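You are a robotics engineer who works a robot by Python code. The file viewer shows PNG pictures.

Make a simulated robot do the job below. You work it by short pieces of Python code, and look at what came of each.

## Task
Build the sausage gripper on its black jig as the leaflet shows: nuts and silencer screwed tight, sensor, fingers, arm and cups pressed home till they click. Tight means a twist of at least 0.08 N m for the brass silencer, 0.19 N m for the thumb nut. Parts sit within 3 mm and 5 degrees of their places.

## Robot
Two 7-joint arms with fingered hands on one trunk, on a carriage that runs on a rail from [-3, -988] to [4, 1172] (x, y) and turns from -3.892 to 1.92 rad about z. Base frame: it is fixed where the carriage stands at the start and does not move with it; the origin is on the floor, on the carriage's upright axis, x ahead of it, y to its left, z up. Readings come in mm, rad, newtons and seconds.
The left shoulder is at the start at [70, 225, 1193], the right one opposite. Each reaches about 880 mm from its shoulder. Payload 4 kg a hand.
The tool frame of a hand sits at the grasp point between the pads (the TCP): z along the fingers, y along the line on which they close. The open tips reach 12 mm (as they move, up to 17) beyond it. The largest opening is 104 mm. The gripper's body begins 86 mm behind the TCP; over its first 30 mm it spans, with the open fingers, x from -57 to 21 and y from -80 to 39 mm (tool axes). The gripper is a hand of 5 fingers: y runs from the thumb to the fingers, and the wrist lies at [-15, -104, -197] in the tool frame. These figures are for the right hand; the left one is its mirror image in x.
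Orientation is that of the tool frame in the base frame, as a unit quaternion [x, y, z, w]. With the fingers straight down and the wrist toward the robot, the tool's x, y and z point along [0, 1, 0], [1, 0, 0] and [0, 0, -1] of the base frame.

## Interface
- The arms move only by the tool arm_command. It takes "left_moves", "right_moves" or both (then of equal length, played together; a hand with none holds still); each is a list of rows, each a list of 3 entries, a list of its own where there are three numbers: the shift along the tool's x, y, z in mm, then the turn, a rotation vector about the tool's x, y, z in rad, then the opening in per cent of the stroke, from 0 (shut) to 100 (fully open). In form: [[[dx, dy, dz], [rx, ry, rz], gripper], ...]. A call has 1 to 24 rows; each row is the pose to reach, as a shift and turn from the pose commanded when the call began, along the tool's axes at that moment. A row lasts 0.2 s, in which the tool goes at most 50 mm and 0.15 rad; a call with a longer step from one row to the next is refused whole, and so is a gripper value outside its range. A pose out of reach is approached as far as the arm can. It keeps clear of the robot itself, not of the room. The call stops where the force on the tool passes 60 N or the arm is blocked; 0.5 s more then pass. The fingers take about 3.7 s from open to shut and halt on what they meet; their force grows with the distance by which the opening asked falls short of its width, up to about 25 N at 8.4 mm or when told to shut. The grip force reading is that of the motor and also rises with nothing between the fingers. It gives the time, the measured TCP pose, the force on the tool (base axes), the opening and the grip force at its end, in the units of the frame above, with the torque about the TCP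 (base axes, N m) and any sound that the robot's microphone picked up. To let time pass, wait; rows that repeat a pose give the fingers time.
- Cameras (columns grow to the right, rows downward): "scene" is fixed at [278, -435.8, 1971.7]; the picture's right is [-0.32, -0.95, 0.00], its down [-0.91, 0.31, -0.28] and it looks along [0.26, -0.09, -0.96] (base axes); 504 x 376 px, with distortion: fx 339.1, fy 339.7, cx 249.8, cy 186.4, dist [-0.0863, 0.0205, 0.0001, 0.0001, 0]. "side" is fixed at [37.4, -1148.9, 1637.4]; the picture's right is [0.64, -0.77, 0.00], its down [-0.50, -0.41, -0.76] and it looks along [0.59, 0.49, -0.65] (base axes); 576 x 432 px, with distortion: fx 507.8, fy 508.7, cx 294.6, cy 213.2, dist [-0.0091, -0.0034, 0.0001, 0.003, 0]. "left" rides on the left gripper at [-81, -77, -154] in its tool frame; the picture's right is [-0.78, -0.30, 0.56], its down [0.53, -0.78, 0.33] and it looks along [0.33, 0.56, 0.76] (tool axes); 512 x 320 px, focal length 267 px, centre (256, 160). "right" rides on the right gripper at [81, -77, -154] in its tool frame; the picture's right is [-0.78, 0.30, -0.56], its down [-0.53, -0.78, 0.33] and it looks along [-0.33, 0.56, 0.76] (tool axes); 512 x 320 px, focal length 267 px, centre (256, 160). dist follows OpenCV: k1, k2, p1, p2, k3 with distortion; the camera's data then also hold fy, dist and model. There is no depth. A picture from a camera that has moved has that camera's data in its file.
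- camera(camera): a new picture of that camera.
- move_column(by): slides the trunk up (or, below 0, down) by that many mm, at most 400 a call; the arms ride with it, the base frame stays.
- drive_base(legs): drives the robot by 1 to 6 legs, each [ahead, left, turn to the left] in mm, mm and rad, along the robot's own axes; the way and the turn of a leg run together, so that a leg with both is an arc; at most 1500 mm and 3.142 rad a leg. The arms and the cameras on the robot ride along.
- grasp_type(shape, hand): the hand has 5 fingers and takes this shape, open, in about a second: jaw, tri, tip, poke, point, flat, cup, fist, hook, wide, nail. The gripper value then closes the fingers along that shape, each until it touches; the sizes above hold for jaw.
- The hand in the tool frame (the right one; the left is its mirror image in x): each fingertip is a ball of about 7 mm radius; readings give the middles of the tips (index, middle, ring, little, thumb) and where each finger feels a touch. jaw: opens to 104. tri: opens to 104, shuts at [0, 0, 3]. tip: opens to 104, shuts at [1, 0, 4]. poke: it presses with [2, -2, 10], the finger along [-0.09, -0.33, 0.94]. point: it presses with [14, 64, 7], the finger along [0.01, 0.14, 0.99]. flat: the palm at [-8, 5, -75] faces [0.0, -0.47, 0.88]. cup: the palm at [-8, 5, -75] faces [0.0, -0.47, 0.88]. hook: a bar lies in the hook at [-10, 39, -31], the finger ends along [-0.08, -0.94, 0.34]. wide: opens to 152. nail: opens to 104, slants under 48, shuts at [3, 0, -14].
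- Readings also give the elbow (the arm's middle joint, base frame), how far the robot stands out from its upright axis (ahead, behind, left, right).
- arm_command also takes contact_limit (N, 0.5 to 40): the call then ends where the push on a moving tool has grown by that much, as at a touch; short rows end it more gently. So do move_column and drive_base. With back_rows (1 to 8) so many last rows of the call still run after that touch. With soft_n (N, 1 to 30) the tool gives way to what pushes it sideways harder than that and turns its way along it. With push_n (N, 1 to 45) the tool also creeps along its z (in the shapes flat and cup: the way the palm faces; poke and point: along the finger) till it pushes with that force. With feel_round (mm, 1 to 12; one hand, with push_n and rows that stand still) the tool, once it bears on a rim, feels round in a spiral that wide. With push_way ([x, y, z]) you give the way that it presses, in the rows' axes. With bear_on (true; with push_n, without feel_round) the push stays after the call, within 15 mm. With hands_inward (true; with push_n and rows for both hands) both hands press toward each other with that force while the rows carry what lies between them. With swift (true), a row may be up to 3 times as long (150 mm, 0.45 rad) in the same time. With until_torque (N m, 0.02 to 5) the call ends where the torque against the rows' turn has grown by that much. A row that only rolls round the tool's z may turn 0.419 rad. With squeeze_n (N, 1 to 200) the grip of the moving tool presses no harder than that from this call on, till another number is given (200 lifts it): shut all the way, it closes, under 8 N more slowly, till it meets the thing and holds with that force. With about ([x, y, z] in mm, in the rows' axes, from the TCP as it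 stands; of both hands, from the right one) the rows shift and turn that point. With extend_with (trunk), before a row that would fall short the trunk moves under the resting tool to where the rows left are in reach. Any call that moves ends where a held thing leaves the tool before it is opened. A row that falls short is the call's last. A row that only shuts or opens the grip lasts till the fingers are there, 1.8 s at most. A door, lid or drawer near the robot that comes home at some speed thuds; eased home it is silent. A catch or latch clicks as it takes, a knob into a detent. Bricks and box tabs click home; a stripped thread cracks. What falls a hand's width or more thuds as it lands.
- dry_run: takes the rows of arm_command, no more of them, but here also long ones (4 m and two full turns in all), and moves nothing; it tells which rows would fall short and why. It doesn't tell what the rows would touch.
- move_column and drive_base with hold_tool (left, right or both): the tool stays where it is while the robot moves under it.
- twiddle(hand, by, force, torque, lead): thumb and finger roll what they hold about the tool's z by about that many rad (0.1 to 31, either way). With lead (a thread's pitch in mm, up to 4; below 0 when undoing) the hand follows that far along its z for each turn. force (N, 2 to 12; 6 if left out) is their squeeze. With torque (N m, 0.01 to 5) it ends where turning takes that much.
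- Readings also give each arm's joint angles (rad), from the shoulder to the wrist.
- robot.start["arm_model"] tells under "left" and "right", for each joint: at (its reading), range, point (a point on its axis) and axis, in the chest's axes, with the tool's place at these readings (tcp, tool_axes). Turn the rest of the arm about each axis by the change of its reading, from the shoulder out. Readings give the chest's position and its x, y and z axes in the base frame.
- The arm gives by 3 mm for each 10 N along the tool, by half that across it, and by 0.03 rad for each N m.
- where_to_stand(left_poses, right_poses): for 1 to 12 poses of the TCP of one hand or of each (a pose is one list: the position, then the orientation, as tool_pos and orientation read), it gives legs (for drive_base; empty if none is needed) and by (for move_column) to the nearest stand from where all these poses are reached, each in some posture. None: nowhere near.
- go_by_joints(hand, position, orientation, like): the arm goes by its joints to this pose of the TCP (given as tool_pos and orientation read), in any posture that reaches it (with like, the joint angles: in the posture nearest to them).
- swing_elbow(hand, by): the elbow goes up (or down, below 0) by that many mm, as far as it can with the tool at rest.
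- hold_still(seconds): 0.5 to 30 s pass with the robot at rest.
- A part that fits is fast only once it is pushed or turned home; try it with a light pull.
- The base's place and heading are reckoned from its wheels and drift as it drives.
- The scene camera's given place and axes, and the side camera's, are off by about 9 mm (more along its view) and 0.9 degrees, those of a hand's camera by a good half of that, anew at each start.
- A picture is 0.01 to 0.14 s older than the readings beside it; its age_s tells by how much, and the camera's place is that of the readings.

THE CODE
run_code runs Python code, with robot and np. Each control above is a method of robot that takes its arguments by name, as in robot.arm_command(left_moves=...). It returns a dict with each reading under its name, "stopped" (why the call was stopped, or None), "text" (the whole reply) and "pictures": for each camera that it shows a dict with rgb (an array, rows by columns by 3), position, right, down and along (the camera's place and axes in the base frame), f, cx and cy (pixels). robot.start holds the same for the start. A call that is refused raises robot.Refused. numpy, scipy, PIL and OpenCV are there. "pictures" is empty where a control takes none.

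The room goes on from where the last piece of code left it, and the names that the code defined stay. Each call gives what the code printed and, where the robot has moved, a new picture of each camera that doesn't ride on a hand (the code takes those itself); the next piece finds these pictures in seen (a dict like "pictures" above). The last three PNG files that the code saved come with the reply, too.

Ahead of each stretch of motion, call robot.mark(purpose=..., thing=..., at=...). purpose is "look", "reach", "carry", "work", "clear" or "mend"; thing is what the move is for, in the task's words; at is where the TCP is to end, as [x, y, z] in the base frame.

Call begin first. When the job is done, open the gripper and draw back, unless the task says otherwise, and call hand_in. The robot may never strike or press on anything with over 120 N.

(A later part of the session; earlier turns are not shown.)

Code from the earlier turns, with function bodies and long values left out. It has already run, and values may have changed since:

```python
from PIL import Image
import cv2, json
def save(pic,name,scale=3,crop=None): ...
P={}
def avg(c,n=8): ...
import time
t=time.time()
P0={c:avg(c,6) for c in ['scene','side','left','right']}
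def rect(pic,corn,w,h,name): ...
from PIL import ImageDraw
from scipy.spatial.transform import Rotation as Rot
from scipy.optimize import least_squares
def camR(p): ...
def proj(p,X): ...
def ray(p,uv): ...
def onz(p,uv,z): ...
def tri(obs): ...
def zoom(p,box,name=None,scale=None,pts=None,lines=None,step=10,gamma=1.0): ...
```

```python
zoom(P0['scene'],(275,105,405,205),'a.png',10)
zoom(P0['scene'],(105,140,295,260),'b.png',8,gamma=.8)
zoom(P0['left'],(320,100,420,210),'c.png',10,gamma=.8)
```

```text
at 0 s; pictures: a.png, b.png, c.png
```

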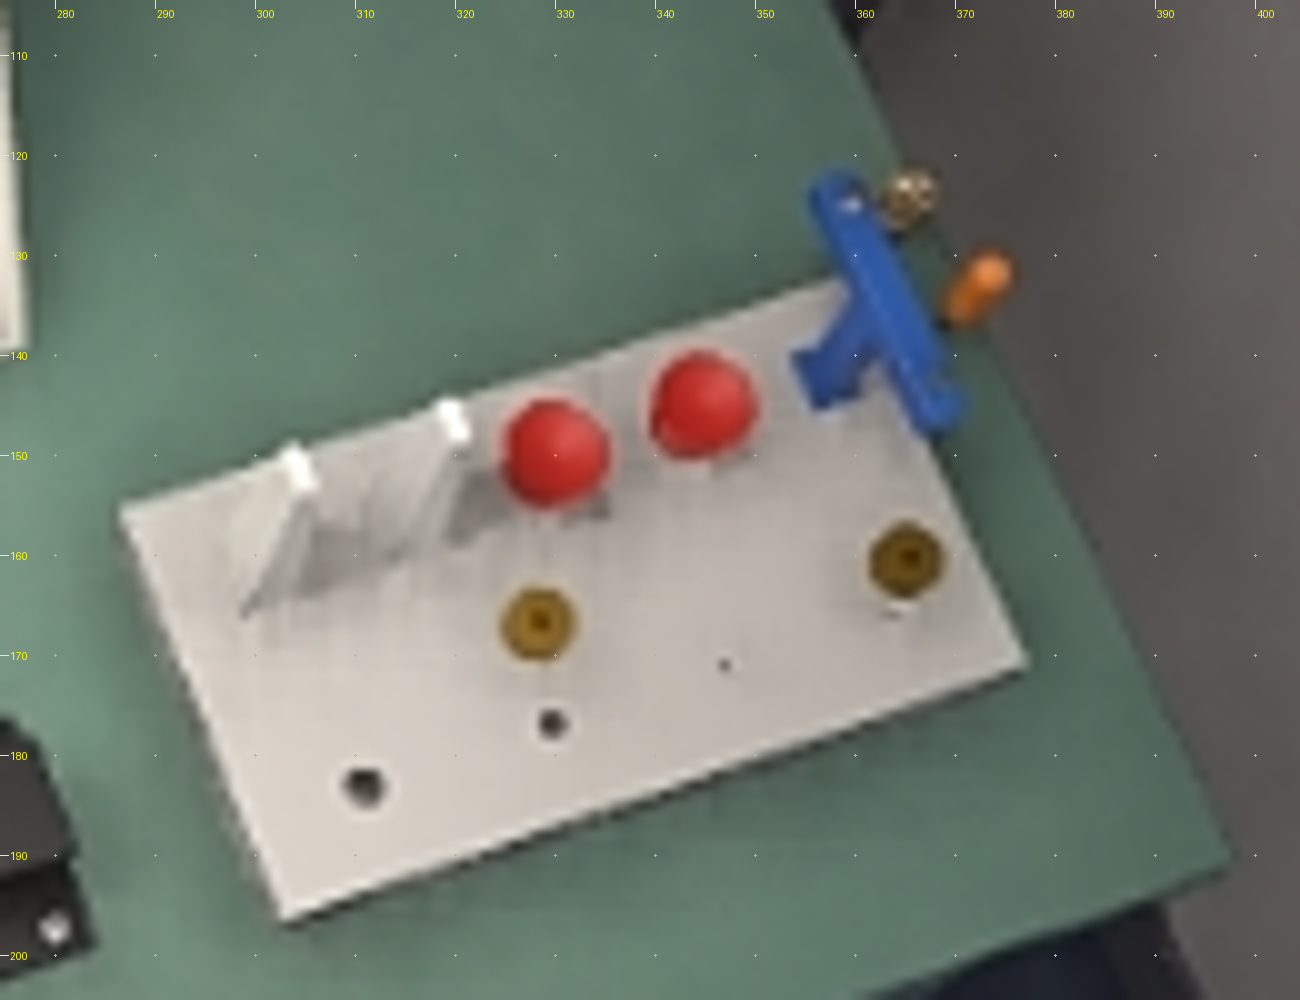

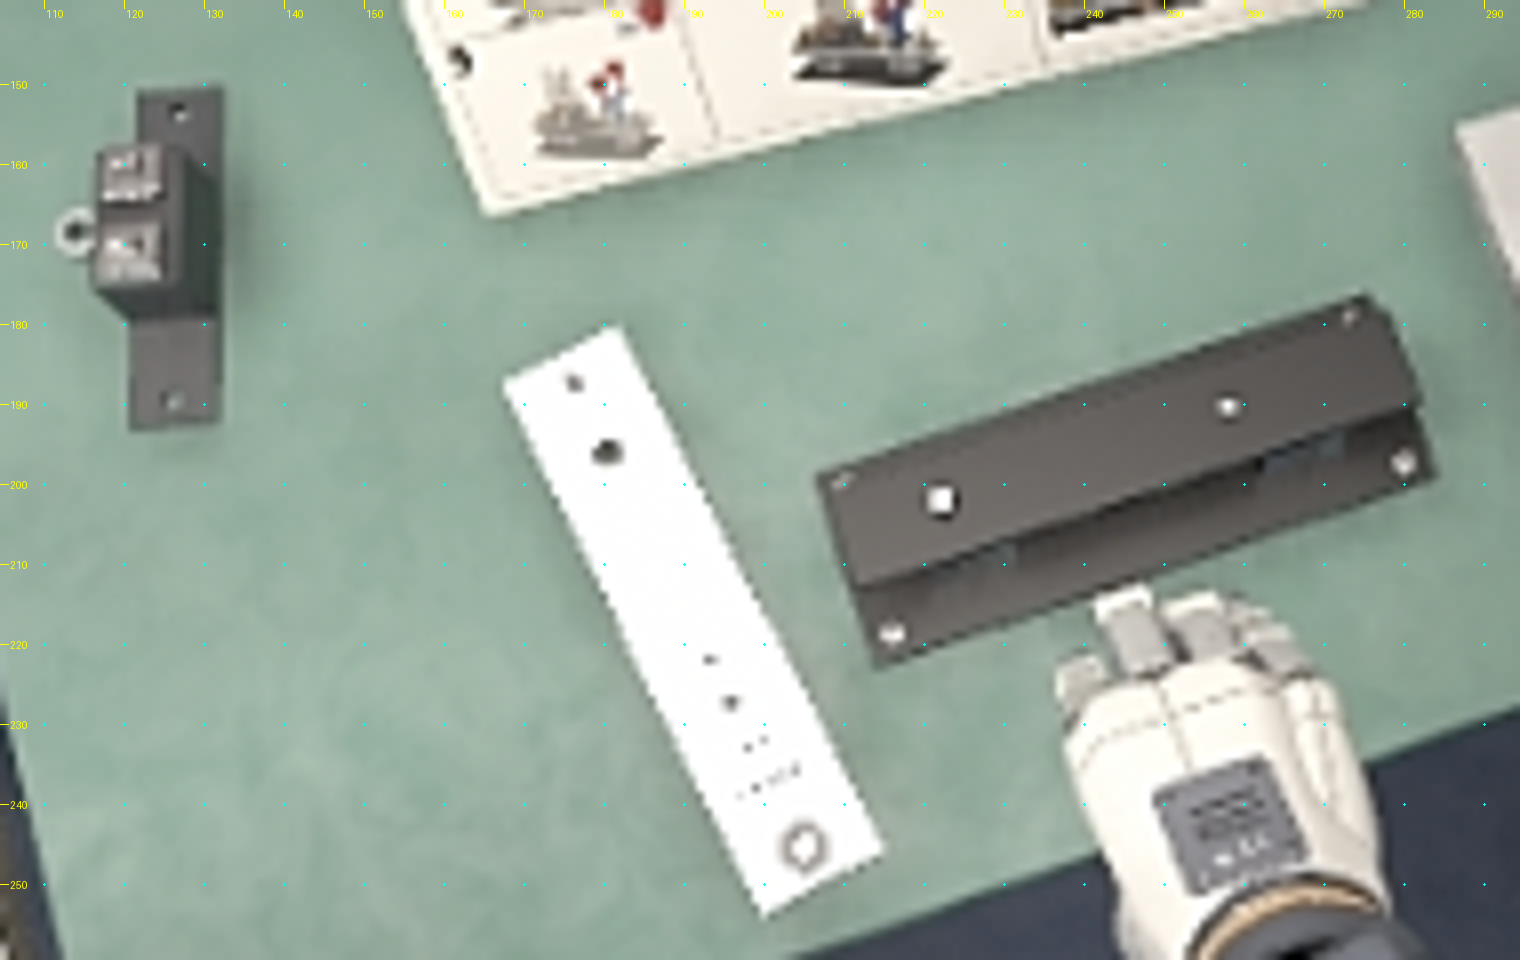

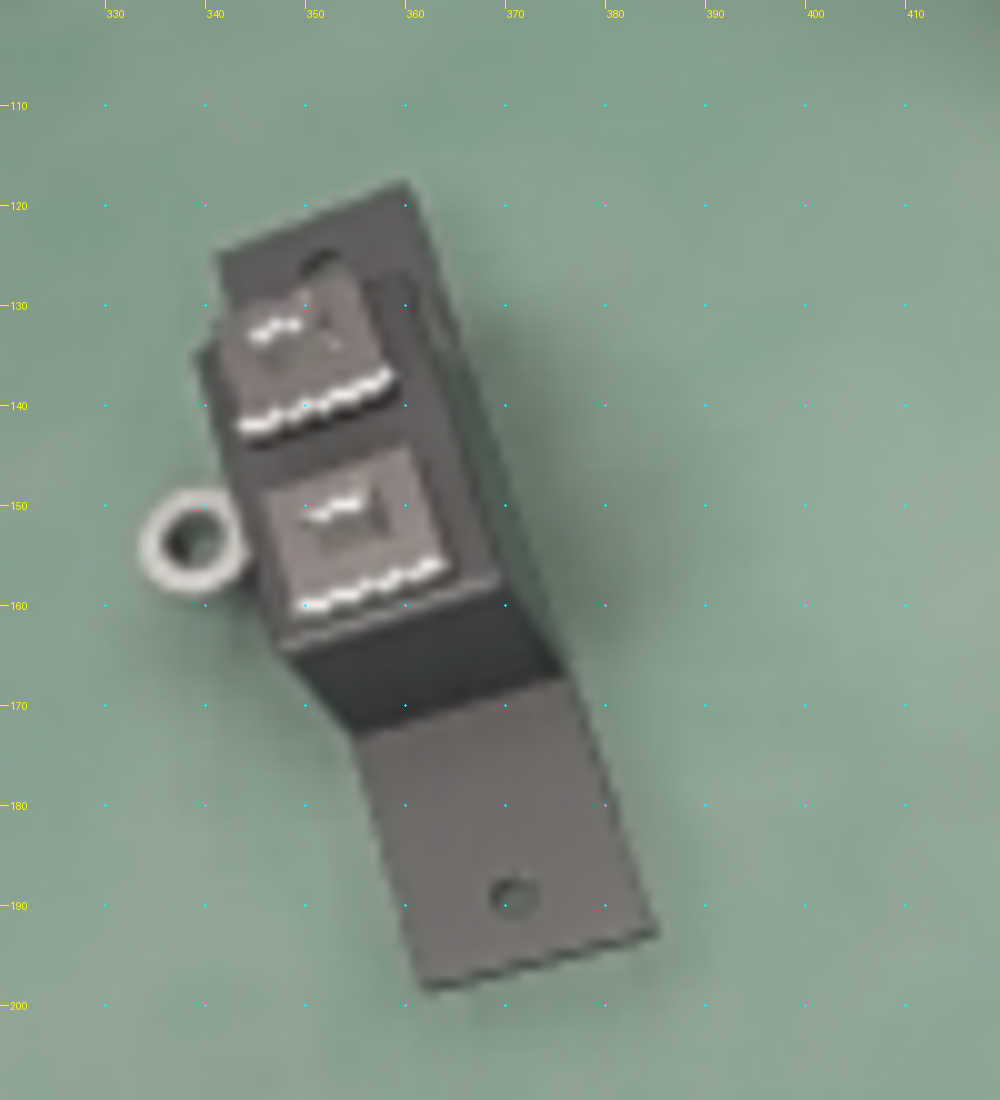

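```python
PICS={}; OBS=[]  # OBS: (pic name, point name, uv, sigma)
def addpic(name,p,cam): q=dict(p); q['cam']=cam; PICS[name]=q
for c in P0: addpic(c+'0',P0[c],c)
def addobs(pic,x0,y0,s,d,sig=0.5):
    global OBS
    for k,(X,Y) in d.items():
        OBS=[o for o in OBS if not(o[0]==pic and o[1]==k)]
        OBS.append((pic,k,np.array([X/s+x0-.5,Y/s+y0-.5]),sig))
addobs('side0',105,125,6,dict(pFL=(497,404),pFR=(593,450),pNR=(162,832),pNL=(47,775),pHb=(465,491),pHs=(259,667),pPort=(125,754),jsLF=(396,746),jsRF=(849,1052),jtLB=(478,565),jtLF=(391,624),jtRF=(884,940),jtRB=(967,872),jbLF=(356,754),jbRF=(856,1097),dB=(512,620),dS=(755,771),bHn=(353,252),bHf=(612,156),bNL=(314,244),bNR=(354,286),bFR=(656,168),bFL=(615,131),lBL=(645,343),pSf=(511,415),pSn=(291,603)))
addobs('right0',65,40,6,dict(pFL=(459,79),pFR=(618,171),pNR=(303,838),pNL=(69,753),pHb=(484,228),pHs=(323,536),pPort=(217,735),jsLF=(560,660),jsRF=(1153,1022),jtLB=(682,449),jtLF=(611,551),jtRF=(1263,972),jtRB=(1296,869),jbLF=(505,670),jbRF=(1168,1064),dB=(791,569),dS=(1119,789),pSf=(537,125),pSn=(367,451)))
addobs('scene0',105,140,8,dict(pFL=(502,382),pFR=(619,324),pNR=(885,851),pNL=(763,917),pHb=(607,451),pHs=(731,702),pPort=(804,846),jsLF=(892,634),jsRF=(1404,462),dB=(941,499),dS=(1228,406),jbLF=(875,669),jbRF=(1438,477),bHn=(175,401),bHf=(179,113),bNL=(129,432),bNR=(221,423),bFR=(223,86),bFL=(136,90),lBL=(487,216)))
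addobs('left0',320,100,10,dict(bHn=(513,897),bNL=(424,992),bNR=(659,932),bFR=(407,180),bFL=(215,255),bRing=(194,540)))
addobs('scene0',105,140,8,dict(bRing=(75,231)))
addobs('left0',0,0,3,dict(lBL=(1339,374),pFL=(1424,497),tFL=(834,372)),.7)
addobs('side0',255,240,6,dict(yNL=(57,491),yNR=(842,1033),yH1=(232,494),yH2=(412,614),nut1=(493,526),nut2=(839,817),f1=(379,102),f2=(521,184),cup1=(651,417),cup2=(811,515),armF=(1086,441),armN=(964,597),sens=(1204,708),sil=(1249,640)))
addobs('scene0',275,105,10,dict(yNL=(283,920),yNR=(1029,662),yH1=(364,786),yH2=(552,723),nut1=(541,621),nut2=(909,558),f1=(298,469),f2=(453,420),cup1=(557,453),cup2=(705,404),armF=(848,201),armN=(938,403),sens=(991,271),sil=(914,190)))
addobs('side0',0,0,3,dict(lTL=(748,217),lTR=(1162,400),lBR=(1003,779),tFL=(620,363),tFR=(1588,811),tNL=(118,638)),.7)
addobs('scene0',0,0,3,dict(lTL=(412,277),lTR=(815,186),lBR=(833,419),tFL=(257,409),tFR=(1007,184),tNL=(358,864)),.7)
addobs('right0',0,0,3,dict(lTR=(1188,192),lBL=(497,115)),.7)
CAL={c:np.zeros(6) for c in ['scene','side','left','right']}
def corr(p,cal=None,cam=None):
    c=(cal or CAL)[cam or p['cam']]; R=camR(p); q=dict(p)
    q['position']=np.array(p['position'])+R.T@c[:3]
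    R2=Rot.from_rotvec(c[3:]).as_matrix()@R
    q['right'],q['down'],q['along']=R2; return q
PT={}
def BA(extra=None,verbose=True):
    from collections import Counter
    cnt=Counter(o[1] for o in OBS); names=[k for k in cnt if cnt[k]>=2]
    for k in names:
        if k not in PT: PT[k]=tri([(corr(PICS[o[0]]),o[2]) for o in OBS if o[1]==k])[0]
    cams=list(CAL); idx={k:i for i,k in enumerate(names)}
    grp={}
    for o in OBS:
        if o[1] in idx: grp.setdefault(o[0],[]).append(o)
    def res(x):
        cal={c:x[6*i:6*i+6]*[1,1,1,1e-3,1e-3,1e-3] for i,c in enumerate(cams)}; X=x[24:].reshape(-1,3); r=[]
        for pn,os_ in grp.items():
            q=corr(PICS[pn],cal); uv=np.atleast_2d(proj(q,X[[idx[o[1]] for o in os_]]))
            r.append(((uv-np.array([o[2] for o in os_]))/np.array([o[3] for o in os_])[:,None]).ravel())
        for c in cams:
            s=np.array([5,5,8,.009,.009,.009])*(1 if c in('scene','side') else .55); r.append(cal[c]/s)
        if extra: r.append(extra({k:X[i] for k,i in idx.items()}))
        return np.concatenate(r)
    x0=np.concatenate([CAL[c]*[1,1,1,1e3,1e3,1e3] for c in cams]+[PT[k] for k in names])
    s=least_squares(res,x0,loss='soft_l1',f_scale=2)
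    for i,c in enumerate(cams): CAL[c]=s.x[6*i:6*i+6]*[1,1,1,1e-3,1e-3,1e-3]; print(c,s.x[6*i:6*i+6])
    for k,i in idx.items(): PT[k]=s.x[24+3*i:27+3*i]
    print('rms',np.sqrt(np.mean(s.fun**2)))
    if verbose:
        for k in names: print(k,PT[k])
def flat(X):
    r=[]
    for g,s in [(['pFL','pFR','pNR','pNL','pHb','pHs'],.5),(['tFL','tFR','tNL'],.5),(['jtLB','jtLF','jtRF','jtRB'],.3),(['bNL','bNR','bFR','bFL','bHn','bHf'],.5),(['yNL','yNR','yH1','yH2'],.3),(['nut1','nut2'],.3),(['jsLF','jsRF'],.3),(['f1','f2'],.3),(['cup1','cup2'],.3),(['armF','armN'],.3)]:
        z=np.array([X[k][2] for k in g]); r.append((z-z.mean())/s)
    return np.concatenate(r)
BA(flat)
```

```text
scene [-0.05  2.19 -5.4   5.2  -8.96  0.25]
side [ 0.18 -1.72 10.   -3.56 -6.77 -3.4 ]
left [ 0.66 -1.53 11.36  1.3   1.79  5.4 ]
right [  0.66   1.79 -10.5    5.82  -0.93   2.05]
rms 0.4871255196107394
pFL [ 671.12 -275.54  831.5 ]
pFR [ 679.51 -330.31  831.39]
pNR [ 423.87 -373.4   831.42]
pNL [ 414.73 -316.72  831.51]
pHb [ 626.13 -310.03  831.44]
pHs [ 503.06 -330.4   831.46]
pPort [ 433.55 -342.32  843.75]
jsLF [ 510.08 -402.96  827.92]
jsRF [ 510.11 -637.67  827.87]
jtLB [ 565.76 -396.99  877.7 ]
jtLF [ 522.91 -396.6   877.68]
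jtRF [ 523.08 -645.02  877.63]
jtRB [ 564.55 -645.61  877.63]
jbLF [ 498.91 -391.7   825.62]
jbRF [ 500.28 -650.46  823.61]
dB [ 544.4  -441.14  889.69]
dS [ 544.19 -565.71  889.84]
bHn [ 714.21 -130.68  824.05]
bHf [ 846.17 -164.05  824.03]
bNL [ 706.97 -109.02  823.93]
bNR [ 697.25 -148.67  823.86]
bFR [ 853.04 -187.26  824.  ]
bFL [ 863.22 -148.55  824.03]
lBL [ 750.28 -287.71  826.18]
pSf [ 659.13 -305.12  849.29]
pSn [ 524.53 -327.63  848.43]
bRing [ 784.94 -119.54  870.38]
tFL [975.76 -24.48 813.44]
yNL [ 484.69 -710.67  841.98]
yNR [  483.91 -1000.81   841.95]
yH1 [ 519.71 -755.02  841.98]
yH2 [ 519.46 -827.15  841.97]
nut1 [ 552.91 -832.98  856.46]
nut2 [ 532.28 -968.95  856.44]
f1 [ 604.78 -745.52  947.23]
f2 [ 604.25 -800.73  947.22]
cup1 [ 604.33 -855.43  877.61]
cup2 [ 603.8  -913.71  877.58]
armF [ 646.16 -975.2   920.23]
armN [ 573.51 -974.69  920.28]
sens [  619.92 -1036.17   872.38]
sil [  665.3  -1033.33   853.04]
lTL [ 902.69 -298.28 1084.47]
lTR [ 871.88 -717.48 1083.23]
lBR [ 722.6  -706.09  822.74]
tFR [  976.31 -1054.09   813.37]
tNL [394.95 -25.81 813.3 ]
at 0 s; pictures: none, as the robot has not moved
```

```python
def Rz(psi,tilt=None):
    a=np.radians(psi); y=np.array([np.cos(a),np.sin(a),0]); z=np.array([0,0,-1.]); x=np.cross(y,z)
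    R=Rot.from_matrix(np.stack([x,y,z],1))
    return R if tilt is None else R*Rot.from_rotvec(np.radians(tilt))
def pose(p,R): return [float(v) for v in p]+[float(v) for v in R.as_quat()]
S=dict(robot.start); GR={'left':100.,'right':100.}
def cur(h='right'): return np.array(S[h+'_tool_pos'],float),Rot.from_quat(S[h+'_orientation'])
def yaw(R): y=R.as_matrix()[:,1]; return np.degrees(np.arctan2(y[1],y[0]))
CMD={h:cur(h) for h in GR}
LOG=[]
def upd(r,h='right',show=True):
    S.update({k:v for k,v in r.items() if k!='pictures'}); LOG.append({k:v for k,v in r.items() if k!='pictures'})
    if show:
        p,R=cur(h); z=R.as_matrix()[:,2]
        print(f"t={r['time']} pos={p} yaw={yaw(R):.2f} z=({z[0]:.4f},{z[1]:.4f}) F={r[h+'_force']} M={r[h+'_moment']} open={r[h+'_opening']} grip={r[h+'_grip_force']} stopped={r['stopped']}")
        ex={k:v for k,v in r.items() if k not in robot.start}
        if ex: print('   ',ex)
    return r
def path(start,wps,g0,v=42,w=.13,n=None,blend=25,ease=True):
    # wps: list of (pos,R,grip); returns list of poses along a rounded path
    Ps=[np.array(start[0],float)]+[np.array(a[0],float) for a in wps]; Rs=[start[1]]+[a[1] for a in wps]; Gs=[g0]+[a[2] for a in wps]
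    T=[0]
    for i in range(len(wps)): T.append(T[-1]+max(np.linalg.norm(Ps[i+1]-Ps[i])/v,(Rs[i].inv()*Rs[i+1]).magnitude()/w,abs(Gs[i+1]-Gs[i])/8,1e-3))
    def raw(t):
        t=min(max(t,0),T[-1]); i=min(np.searchsorted(T,t,'right')-1,len(wps)-1); s=(t-T[i])/(T[i+1]-T[i])
        return Ps[i]+(Ps[i+1]-Ps[i])*s, Rs[i]*Rot.from_rotvec((Rs[i].inv()*Rs[i+1]).as_rotvec()*s), Gs[i]+(Gs[i+1]-Gs[i])*s
    if n is None: n=int(np.ceil(T[-1]+(1.6 if ease else -1e-6)))
    wts=np.ones(n)
    if ease and n>=4: wts[[0,-1]]=.4; wts[[1,-2]]=.8
    elif ease and n==3: wts[[0,-1]]=.6
    ts=np.cumsum(wts)/wts.sum()*T[-1]; out=[]
    for t in ts:
        b=min(blend/v,t,T[-1]-t); p=np.mean([raw(t+d)[0] for d in np.linspace(-b,b,7)],0); _,R,g=raw(t); out.append((p,R,g))
    return out
def rows(start,poses):
    p0,R0=start
    return [[[float(x) for x in R0.inv().apply(p-p0)],[float(x) for x in (R0.inv()*R).as_rotvec()],float(np.clip(g,0,100))] for p,R,g in poses]
def go(wps,h='right',v=42,w=.13,n=None,blend=25,ease=True,dry=False,hold=0,**kw):
    wps=[(a[0],a[1],a[2] if len(a)>2 and a[2] is not None else None) for a in wps]
    g=GR[h]; W=[]
    for a in wps:
        g=g if a[2] is None else a[2]; W.append((a[0],a[1],g))
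    ps=path(CMD[h],W,GR[h],v,w,n,blend,ease); ps+= [ps[-1]]*hold
    if dry:
        k=max(1,int(np.ceil(len(ps)/24))); q=ps[::-1][::k][::-1]
        r=robot.dry_run(**{h+'_moves':rows(CMD[h],q)}); print(len(ps),'rows:',r['text']); return
    nch=int(np.ceil(len(ps)/24)); L=int(np.ceil(len(ps)/nch))
    for i in range(0,len(ps),L):
        ch=ps[i:i+L]; r=upd(robot.arm_command(**{h+'_moves':rows(CMD[h],ch)},**kw),h)
        GR[h]=ch[-1][2]
        if r['stopped']: CMD[h]=cur(h); break
        CMD[h]=(ch[-1][0],ch[-1][1])
    return r
def shot(name,c='right',n=4):
    p=avg(c,n); addpic(name,p,c)
    if c in GR: PICS[name]['tool']=cur(c); PICS[name]['tips']=np.array(S[c+'_fingertips'])
    return corr(PICS[name])
def C(name): return corr(PICS[name])
go([([547,-324,920],Rz(-80.6)),([547,-324,838],Rz(-80.6)),([547,-324,930],Rz(-80.6)),([544,-520,930],Rz(0)),([544,-520,893],Rz(0))],dry=True)
print(robot.where_to_stand(right_poses=[pose([547,-324,838],Rz(-80.6)),pose([544,-520,893],Rz(0)),pose([780,-147,860],Rz(-14.2)),pose([780,-147,960],Rz(-14.2)),pose([544,-475,925],Rz(90))])['text'])
print(robot.where_to_stand(right_poses=[pose([544,-405,900],Rz(0)),pose([665,-1033,850],Rz(0)),pose([620,-1036,860],Rz(-60)),pose([604,-975,920],Rz(-90)),pose([544,-590,970],Rz(-90))])['text'])
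```

```text
29 rows: right hand would fall short: row 7, 8 (row 7: joint 1, 2 at its end (1 is at the shoulder); short by 11.0 mm and 0.017 rad; another posture of the arm reaches the last pose; with extend_with the robot looks for a place from which the rows are in reach)
right fingertips at the last pose, as now bent (base frame): [[602.0, -513.0, 890.0], [603.0, -530.0, 889.0], [603.0, -547.0, 893.0], [601.0, -562.0, 912.0], [485.0, -519.0, 891.0]]
legs: [[-0.3, -78.4, 0.0], [0.0, 0.0, 0.524]]
by: 0.0
legs: [[-1.8, -528.4, 0.0], [0.0, 0.0, 0.524]]
by: -100.0
at 0 s; pictures: scene, side
```

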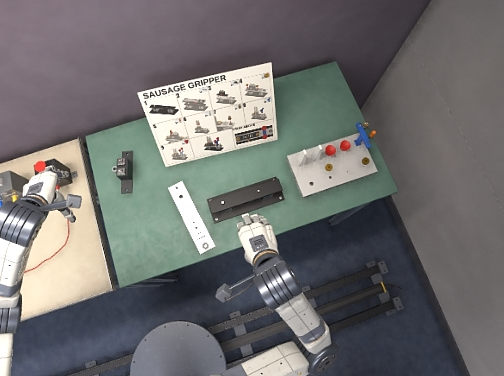

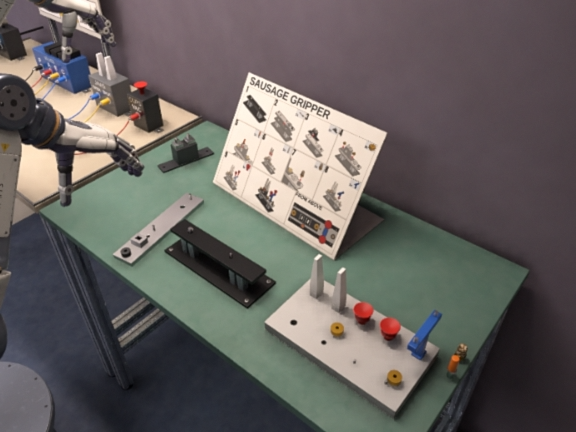

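```python
AM=robot.start['arm_model']
def rodr(a,t):
    a=np.array(a,float);a/=np.linalg.norm(a);K=np.array([[0,-a[2],a[1]],[a[2],0,-a[0]],[-a[1],a[0],0]]);return np.eye(3)+np.sin(t)*K+(1-np.cos(t))*K@K
def FK(h,q):
    m=AM[h];R=np.eye(3);t=np.zeros(3);pts=[]
    for i in range(7):
        p=np.array(m['point'][i]);pts.append(R@p+t);Ri=rodr(m['axis'][i],q[i]-m['at'][i]);t=R@(p-Ri@p)+t;R=R@Ri
    return R@np.array(m['tcp'])+t,R@np.array(m['tool_axes']).T,np.array(pts)
def IK(h,p,R,stand,q0=None,tries=3):
    by,hd,cz=stand;Rb=Rot.from_euler('z',hd);pc=Rb.inv().apply(np.array(p,float)-[0,by,cz]);Rc=(Rb.inv()*R).as_matrix()
    rg=np.array(AM[h]['range']);mid=rg.mean(1);hw=(rg[:,1]-rg[:,0])/2;best=None;rs=np.random.RandomState(0)
    def f(q):
        t,Rm,pts=FK(h,q);return np.concatenate([t-pc,300*Rot.from_matrix(Rm.T@Rc).as_rotvec(),3*((q-mid)/hw)**3])
    for k in range(tries):
        s0=np.clip(np.array(q0 if q0 is not None else AM[h]['at'])+(rs.randn(7)*.5 if k else 0),rg[:,0]+.01,rg[:,1]-.01)
        s=least_squares(f,s0,bounds=(rg[:,0],rg[:,1]),max_nfev=80)
        if best is None or s.cost<best.cost: best=s
    q=best.x;el=Rb.apply(FK(h,q)[2][3])+[0,by,cz]
    return np.linalg.norm(best.fun[:6]),np.min(np.minimum(q-rg[:,0],rg[:,1]-q)),q,el
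def test(h,stand,L):
    print(h,stand)
    for n,p,psi in L:
        e,m,q,el=IK(h,p,Rz(psi),stand,tries=2);print(f'  {n:10s} psi {psi:6.0f} err {e:5.1f} margin {m:.2f}',q,el.round())
LP=[('plate',[547,-324,838],-80.6),('plate@jig',[544,-520,893],0)]
LB=[('body',[780,-147,860],-14.2),('body@jig',[544,-475,925],90)]
LB2=[('body',[780,-147,860],-104.2),('body@jig',[544,-475,925],0)]
test('right',(0,0,1193),LP+LB)
test('left',(-450,0,1193),LP+LB+LB2)
test('left',(-300,-.5,1150),LP+LB+LB2)
test('right',(-100,.5,1193),LP+LB)
```

```text
right (0, 0, 1193)
  plate      psi    -81 err   0.0 margin 0.30 [ 1.38  0.79 -1.78  1.67  0.94 -1.71  2.38] [ 318. -453. 1141.]
  plate@jig  psi      0 err   0.0 margin 0.93 [ 0.44  1.35 -0.55  1.58  1.27 -0.84  0.17] [ 121. -555. 1124.]
  body       psi    -14 err   0.0 margin 0.61 [ 1.23  0.21 -1.24  0.77  0.66 -1.06  0.91] [ 389. -278. 1086.]
  body@jig   psi     90 err   0.0 margin 0.38 [ 1.23  1.05 -1.2   0.93  2.03 -1.63 -1.72] [ 246. -511. 1138.]
left (-450, 0, 1193)
  plate      psi    -81 err   0.0 margin 0.91 [ 0.94  0.7  -1.1   1.55  1.54 -1.1  -0.78] [ 294.  -19. 1040.]
  plate@jig  psi      0 err   0.0 margin 0.56 [ 1.39  0.16 -1.67  1.66  0.73 -1.45  1.59] [ 403. -189. 1129.]
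  body       psi    -14 err   0.0 margin 0.61 [ 1.16  0.44 -0.91  0.65  1.09 -0.9  -0.2 ] [ 363.  -94. 1078.]
  body@jig   psi     90 err   0.1 margin 0.18 [ 1.69 -0.18 -2.02  1.1   1.68 -1.83  2.77] [ 400. -305. 1226.]
  body       psi   -104 err  97.1 margin 0.09 [ 1.34  0.26 -0.63  0.12  1.25 -1.54 -2.03] [ 397. -148. 1134.]
  body@jig   psi      0 err   0.0 margin 0.57 [ 1.49  0.3  -1.69  1.79  0.81 -1.43  1.59] [ 400. -144. 1164.]
left (-300, -0.5, 1150)
  plate      psi    -81 err   0.0 margin 0.55 [ 0.75  1.14 -0.94  1.96  1.38 -0.93 -0.24] [ 415.   75. 1045.]
  plate@jig  psi      0 err   0.0 margin 0.46 [ 1.62  0.37 -1.81  1.72  0.97 -1.55  1.92] [ 504. -199. 1162.]
  body       psi    -14 err   0.0 margin 1.05 [ 0.92  1.19 -0.96  1.44  1.03 -0.96  0.54] [ 422.   79. 1074.]
  body@jig   psi     90 err  42.3 margin 0.00 [ 1.66  0.22 -1.79  1.36  1.71 -2.01 -3.  ] [ 490. -249. 1176.]
  body       psi   -104 err   1.7 margin 0.14 [ 1.33  0.69 -0.81  0.17  1.56 -1.68 -1.87] [ 502.  -84. 1097.]
  body@jig   psi      0 err   0.0 margin 0.45 [ 1.73  0.5  -1.84  1.88  1.03 -1.55  1.93] [ 507. -154. 1192.]
right (-100, 0.5, 1193)
  plate      psi    -81 err   0.0 margin 0.20 [ 0.29 -0.19  0.58  2.03 -0.98 -1.81  0.91] [ 243. -163.  876.]
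  plate@jig  psi      0 err   0.0 margin 0.54 [-0.5   0.57  1.11  1.98  0.87 -1.44 -0.07] [ 155. -498.  946.]
  body       psi    -14 err   0.0 margin 0.73 [ 1.08  0.87 -1.2   1.36  0.65 -1.28  1.31] [ 472. -382. 1090.]
  body@jig   psi     90 err   0.0 margin 0.29 [-0.64  1.06  0.96  1.52  1.8  -1.72 -1.42] [ 244. -571. 1065.]
at 0 s; pictures: none, as the robot has not moved
```

```python
def go2(L,Rr,v=42,w=.13,dry=False,**kw):
    W={'left':L,'right':Rr}; n=max(len(path(CMD[h],W[h],GR[h],v,w)) for h in W)
    ps={h:path(CMD[h],W[h],GR[h],v,w,n) for h in W}
    assert n<=24,n
    a={h+'_moves':rows(CMD[h],ps[h]) for h in W}
    if dry: print(robot.dry_run(**a)['text']); return
    r=robot.arm_command(**a,**kw); upd(r,'left'); upd(r,'right')
    for h in W:
        GR[h]=ps[h][-1][2]; CMD[h]=cur(h) if r['stopped'] else ps[h][-1][:2]
    return r
def shape(h,s):
    r=upd(robot.grasp_type(shape=s,hand=h),h); GR[h]=100.; print(r[h+'_fingertips']); return r
robot.mark(purpose='reach',thing='gripper body',at=[780,-147,865])
r=shape('right','tri'); print(r['text'])
go2([([540,110,1150],Rz(-45),100)],[([610,-270,1060],Rz(-8),100)],dry=True)
r=go2([([540,110,1150],Rz(-45),100)],[([610,-270,1060],Rz(-8),100)])
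print(r['text'])
zoom(shot('r1'),(0,0,512,320),'a.png',3,step=20)
zoom(shot('l1','left'),(0,0,512,320),'b.png',3,step=20)
```

```text
t=0.9 pos=[ 363.2 -472.9 1134.2] yaw=0.00 z=(0.0000,0.0000) F=[-0.3, 0.6, -0.1] M=[-0.02, -0.02, -0.02] open=102.3 grip=0.1 stopped=None
[[7.9, 57.8, 3.0], [-9.3, 58.8, 3.9], [-24.2, -7.7, -49.8], [-35.2, -9.4, -55.1], [-0.8, -58.6, 1.7]]
time: 0.9
left_tool_pos: [619.9, -80.9, 1176.8]
left_orientation: [0.707, 0.707, -0.001, 0.0]
left_force: [0.2, -1.0, 0.4]
left_moment: [0.03, 0.02, -0.03]
left_opening: 103.6
left_grip_force: 0.0
left_shape: jaw
left_fingertips: [[-5.8, 57.4, 3.2], [10.9, 58.8, 3.7], [28.0, 60.3, -0.3], [42.6, 57.1, -18.6], [-0.1, -58.2, 2.3]]
left_joint angles: [1.433, -0.197, -0.702, 1.232, 0.387, -1.944, 0.792]
left_elbow: [398.0, 144.1, 1163.1]
right_tool_pos: [363.2, -472.9, 1134.2]
right_orientation: [0.707, 0.707, 0.0, 0.0]
right_force: [-0.3, 0.6, -0.1]
right_moment: [-0.02, -0.02, -0.02]
right_opening: 102.3
right_grip_force: 0.1
right_shape: tri
right_fingertips: [[7.9, 57.8, 3.0], [-9.3, 58.8, 3.9], [-24.2, -7.7, -49.8], [-35.2, -9.4, -55.1], [-0.8, -58.6, 1.7]]
right_joint angles: [-0.07, 1.175, 0.932, 2.143, 1.408, -1.874, 0.253]
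right_elbow: [75.6, -543.4, 1076.6]
trunk travel left (down, up): [-688.0, 252.0]
robot x, y, heading: [2.0, 0.2, 0.001]
stands out: [696.0, 228.0, 1392.0, 1209.0]
chest position: [0.0, -0.7, 1193.2]
chest axes: [[1.0, 0.0, 0.0], [0.0, 1.0, 0.0], [0.0, 0.0, 1.0]]
every row is in reach
left fingertips at the last pose, as now bent (base frame): [[576.0, 65.0, 1147.0], [589.0, 76.0, 1146.0], [602.0, 87.0, 1150.0], [610.0, 100.0, 1169.0], [498.0, 152.0, 1148.0]]
right fingertips at the last pose, as now bent (base frame): [[669.0, -270.0, 1057.0], [667.0, -287.0, 1056.0], [599.0, -293.0, 1110.0], [596.0, -304.0, 1115.0], [552.0, -261.0, 1058.0]]
t=3.5 pos=[ 539.9  110.2 1149.7] yaw=-44.97 z=(0.0055,0.0023) F=[0.3, 0.0, 0.4] M=[0.02, -0.01, 0.01] open=103.5 grip=0.0 stopped=None
    {"left joints allow a turn about the tool's z of": [2.618, -3.142], "right joints allow a turn about the tool's z of": [1.047, -1.92]}
t=3.5 pos=[ 610.3 -268.3 1059.6] yaw=-8.03 z=(-0.0011,0.0043) F=[0.3, -0.2, 0.1] M=[-0.01, 0.04, 0.01] open=102.2 grip=0.1 stopped=None
    {"left joints allow a turn about the tool's z of": [2.618, -3.142], "right joints allow a turn about the tool's z of": [1.047, -1.92]}
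time: 3.5
left_tool_pos: [539.9, 110.2, 1149.7]
left_orientation: [0.924, 0.383, 0.003, 0.0]
left_force: [0.3, 0.0, 0.4]
left_moment: [0.02, -0.01, 0.01]
left_opening: 103.5
left_grip_force: 0.0
left_shape: jaw
left_fingertips: [[-5.8, 57.4, 3.2], [10.9, 58.8, 3.7], [28.0, 60.3, -0.3], [42.6, 57.1, -18.6], [-0.1, -58.2, 2.3]]
left_joint angles: [1.26, 0.525, -0.627, 1.831, 1.244, -1.759, 0.23]
left_elbow: [360.7, 386.4, 1119.3]
right_tool_pos: [610.3, -268.3, 1059.6]
right_orientation: [0.755, 0.656, 0.001, -0.002]
right_force: [0.3, -0.2, 0.1]
right_moment: [-0.01, 0.04, 0.01]
right_opening: 102.2
right_grip_force: 0.1
right_shape: tri
right_fingertips: [[7.9, 57.8, 3.0], [-9.3, 58.8, 3.9], [-24.2, -7.0, -55.6], [-37.5, -8.0, -61.4], [-0.2, -59.7, 1.7]]
right_joint angles: [-0.792, 2.379, 0.688, 1.801, 1.426, -0.852, 1.18]
right_elbow: [258.6, -449.9, 1361.5]
left joints allow a turn about the tool's z of: [2.618, -3.142]
right joints allow a turn about the tool's z of: [1.047, -1.92]
trunk travel left (down, up): [-688.0, 252.0]
robot x, y, heading: [2.0, 0.2, 0.001]
stands out: [685.0, 228.0, 1392.0, 1209.0]
chest position: [-0.2, -0.6, 1193.3]
chest axes: [[1.0, 0.0, 0.0], [0.0, 1.0, 0.0001], [0.0, -0.0001, 1.0]]
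at 3 s; pictures: scene, side, a.png, b.png
```

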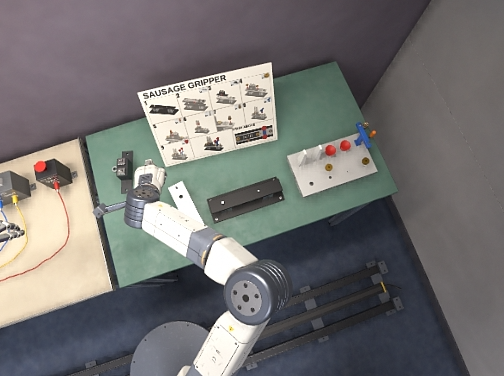

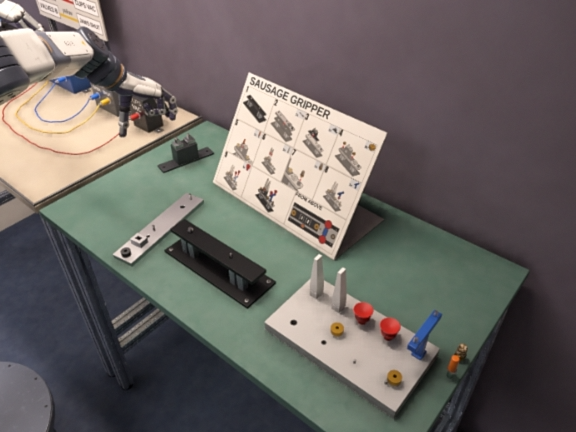

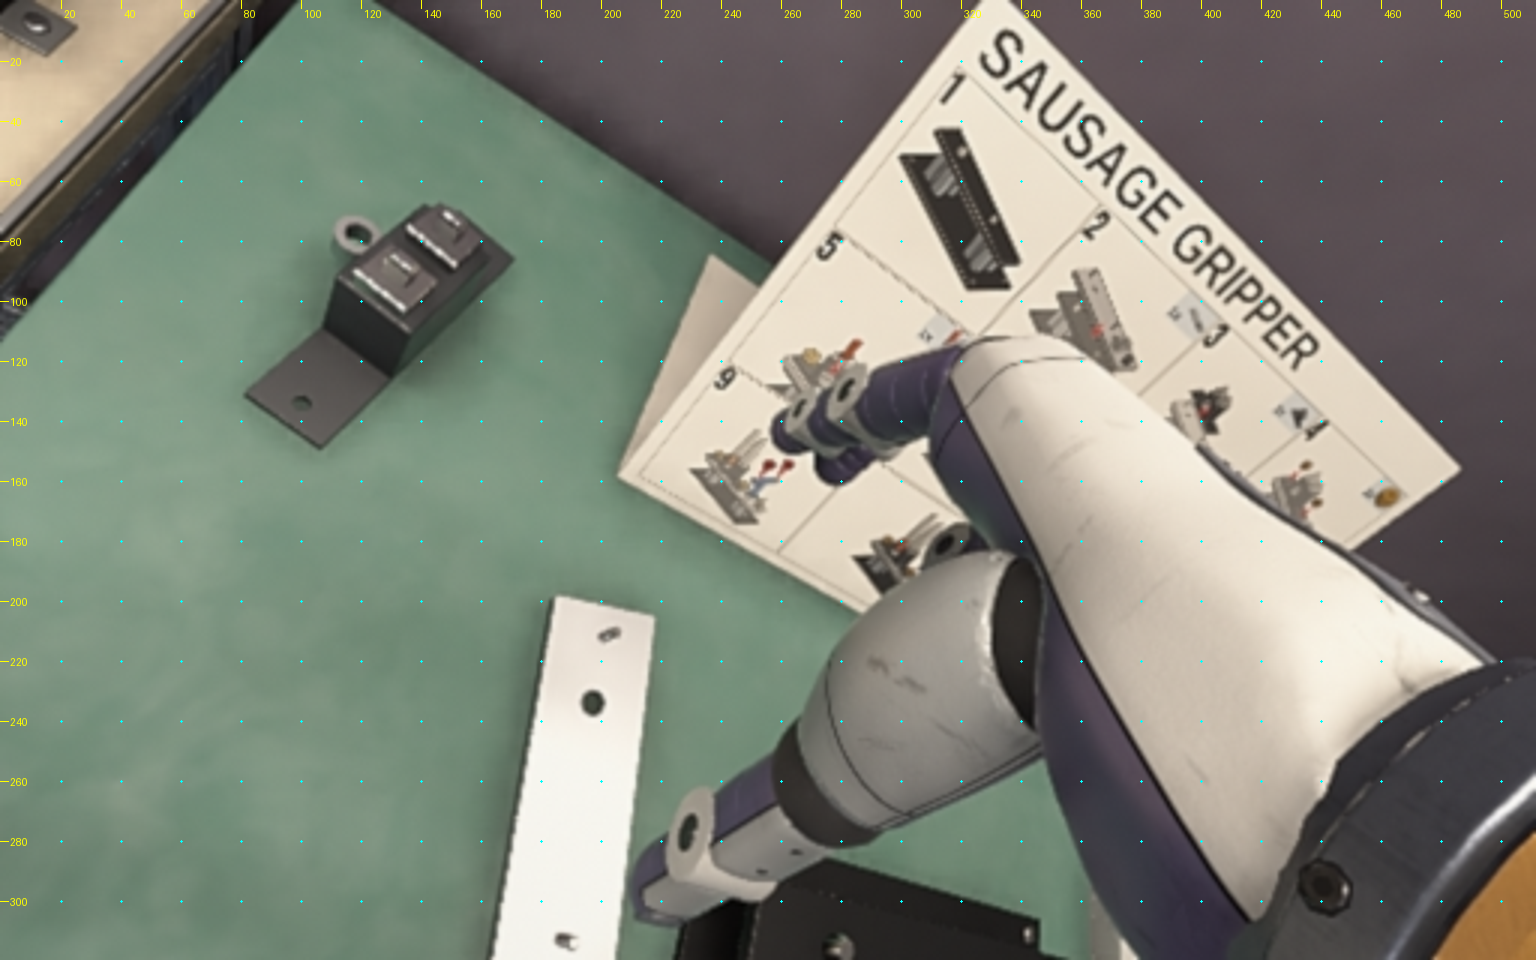

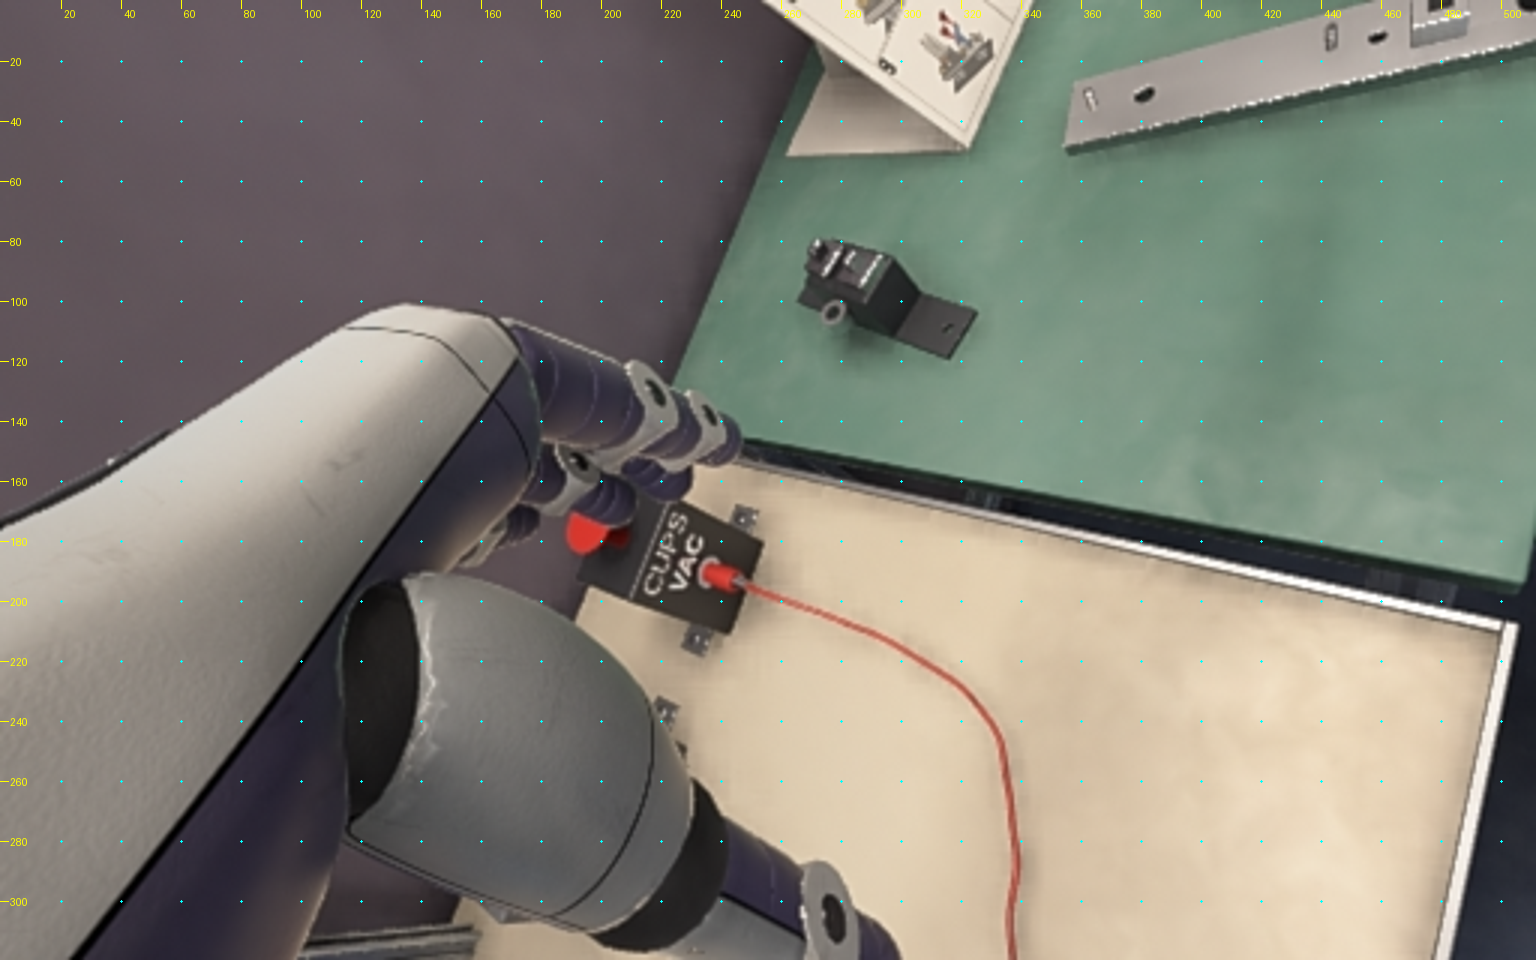

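```python
zoom(C('r1'),(70,55,190,160),'a.png',10,gamma=.75)
zoom(C('l1'),(250,0,400,130),'b.png',8,gamma=.75)
zoom(C('r1'),(150,140,370,320),'c.png',6)
go([([775,-150,930],Rz(-14.2)),([780,-147,865],Rz(-14.2))],dry=True)
```

```text
9 rows: right hand would fall short: row 4, 5, 6, 7, 8, 9 (row 4: joint 1, 2 at its end (1 is at the shoulder); short by 21.0 mm and 0.017 rad; another posture of the arm reaches the last pose; with extend_with the robot looks for a place from which the rows are in reach)
right fingertips at the last pose, as now bent (base frame): [[838.0, -153.0, 862.0], [835.0, -170.0, 861.0], [767.0, -169.0, 920.0], [763.0, -180.0, 926.0], [722.0, -132.0, 863.0]]
at 3 s; pictures: scene, side, a.png, b.png, c.png
```

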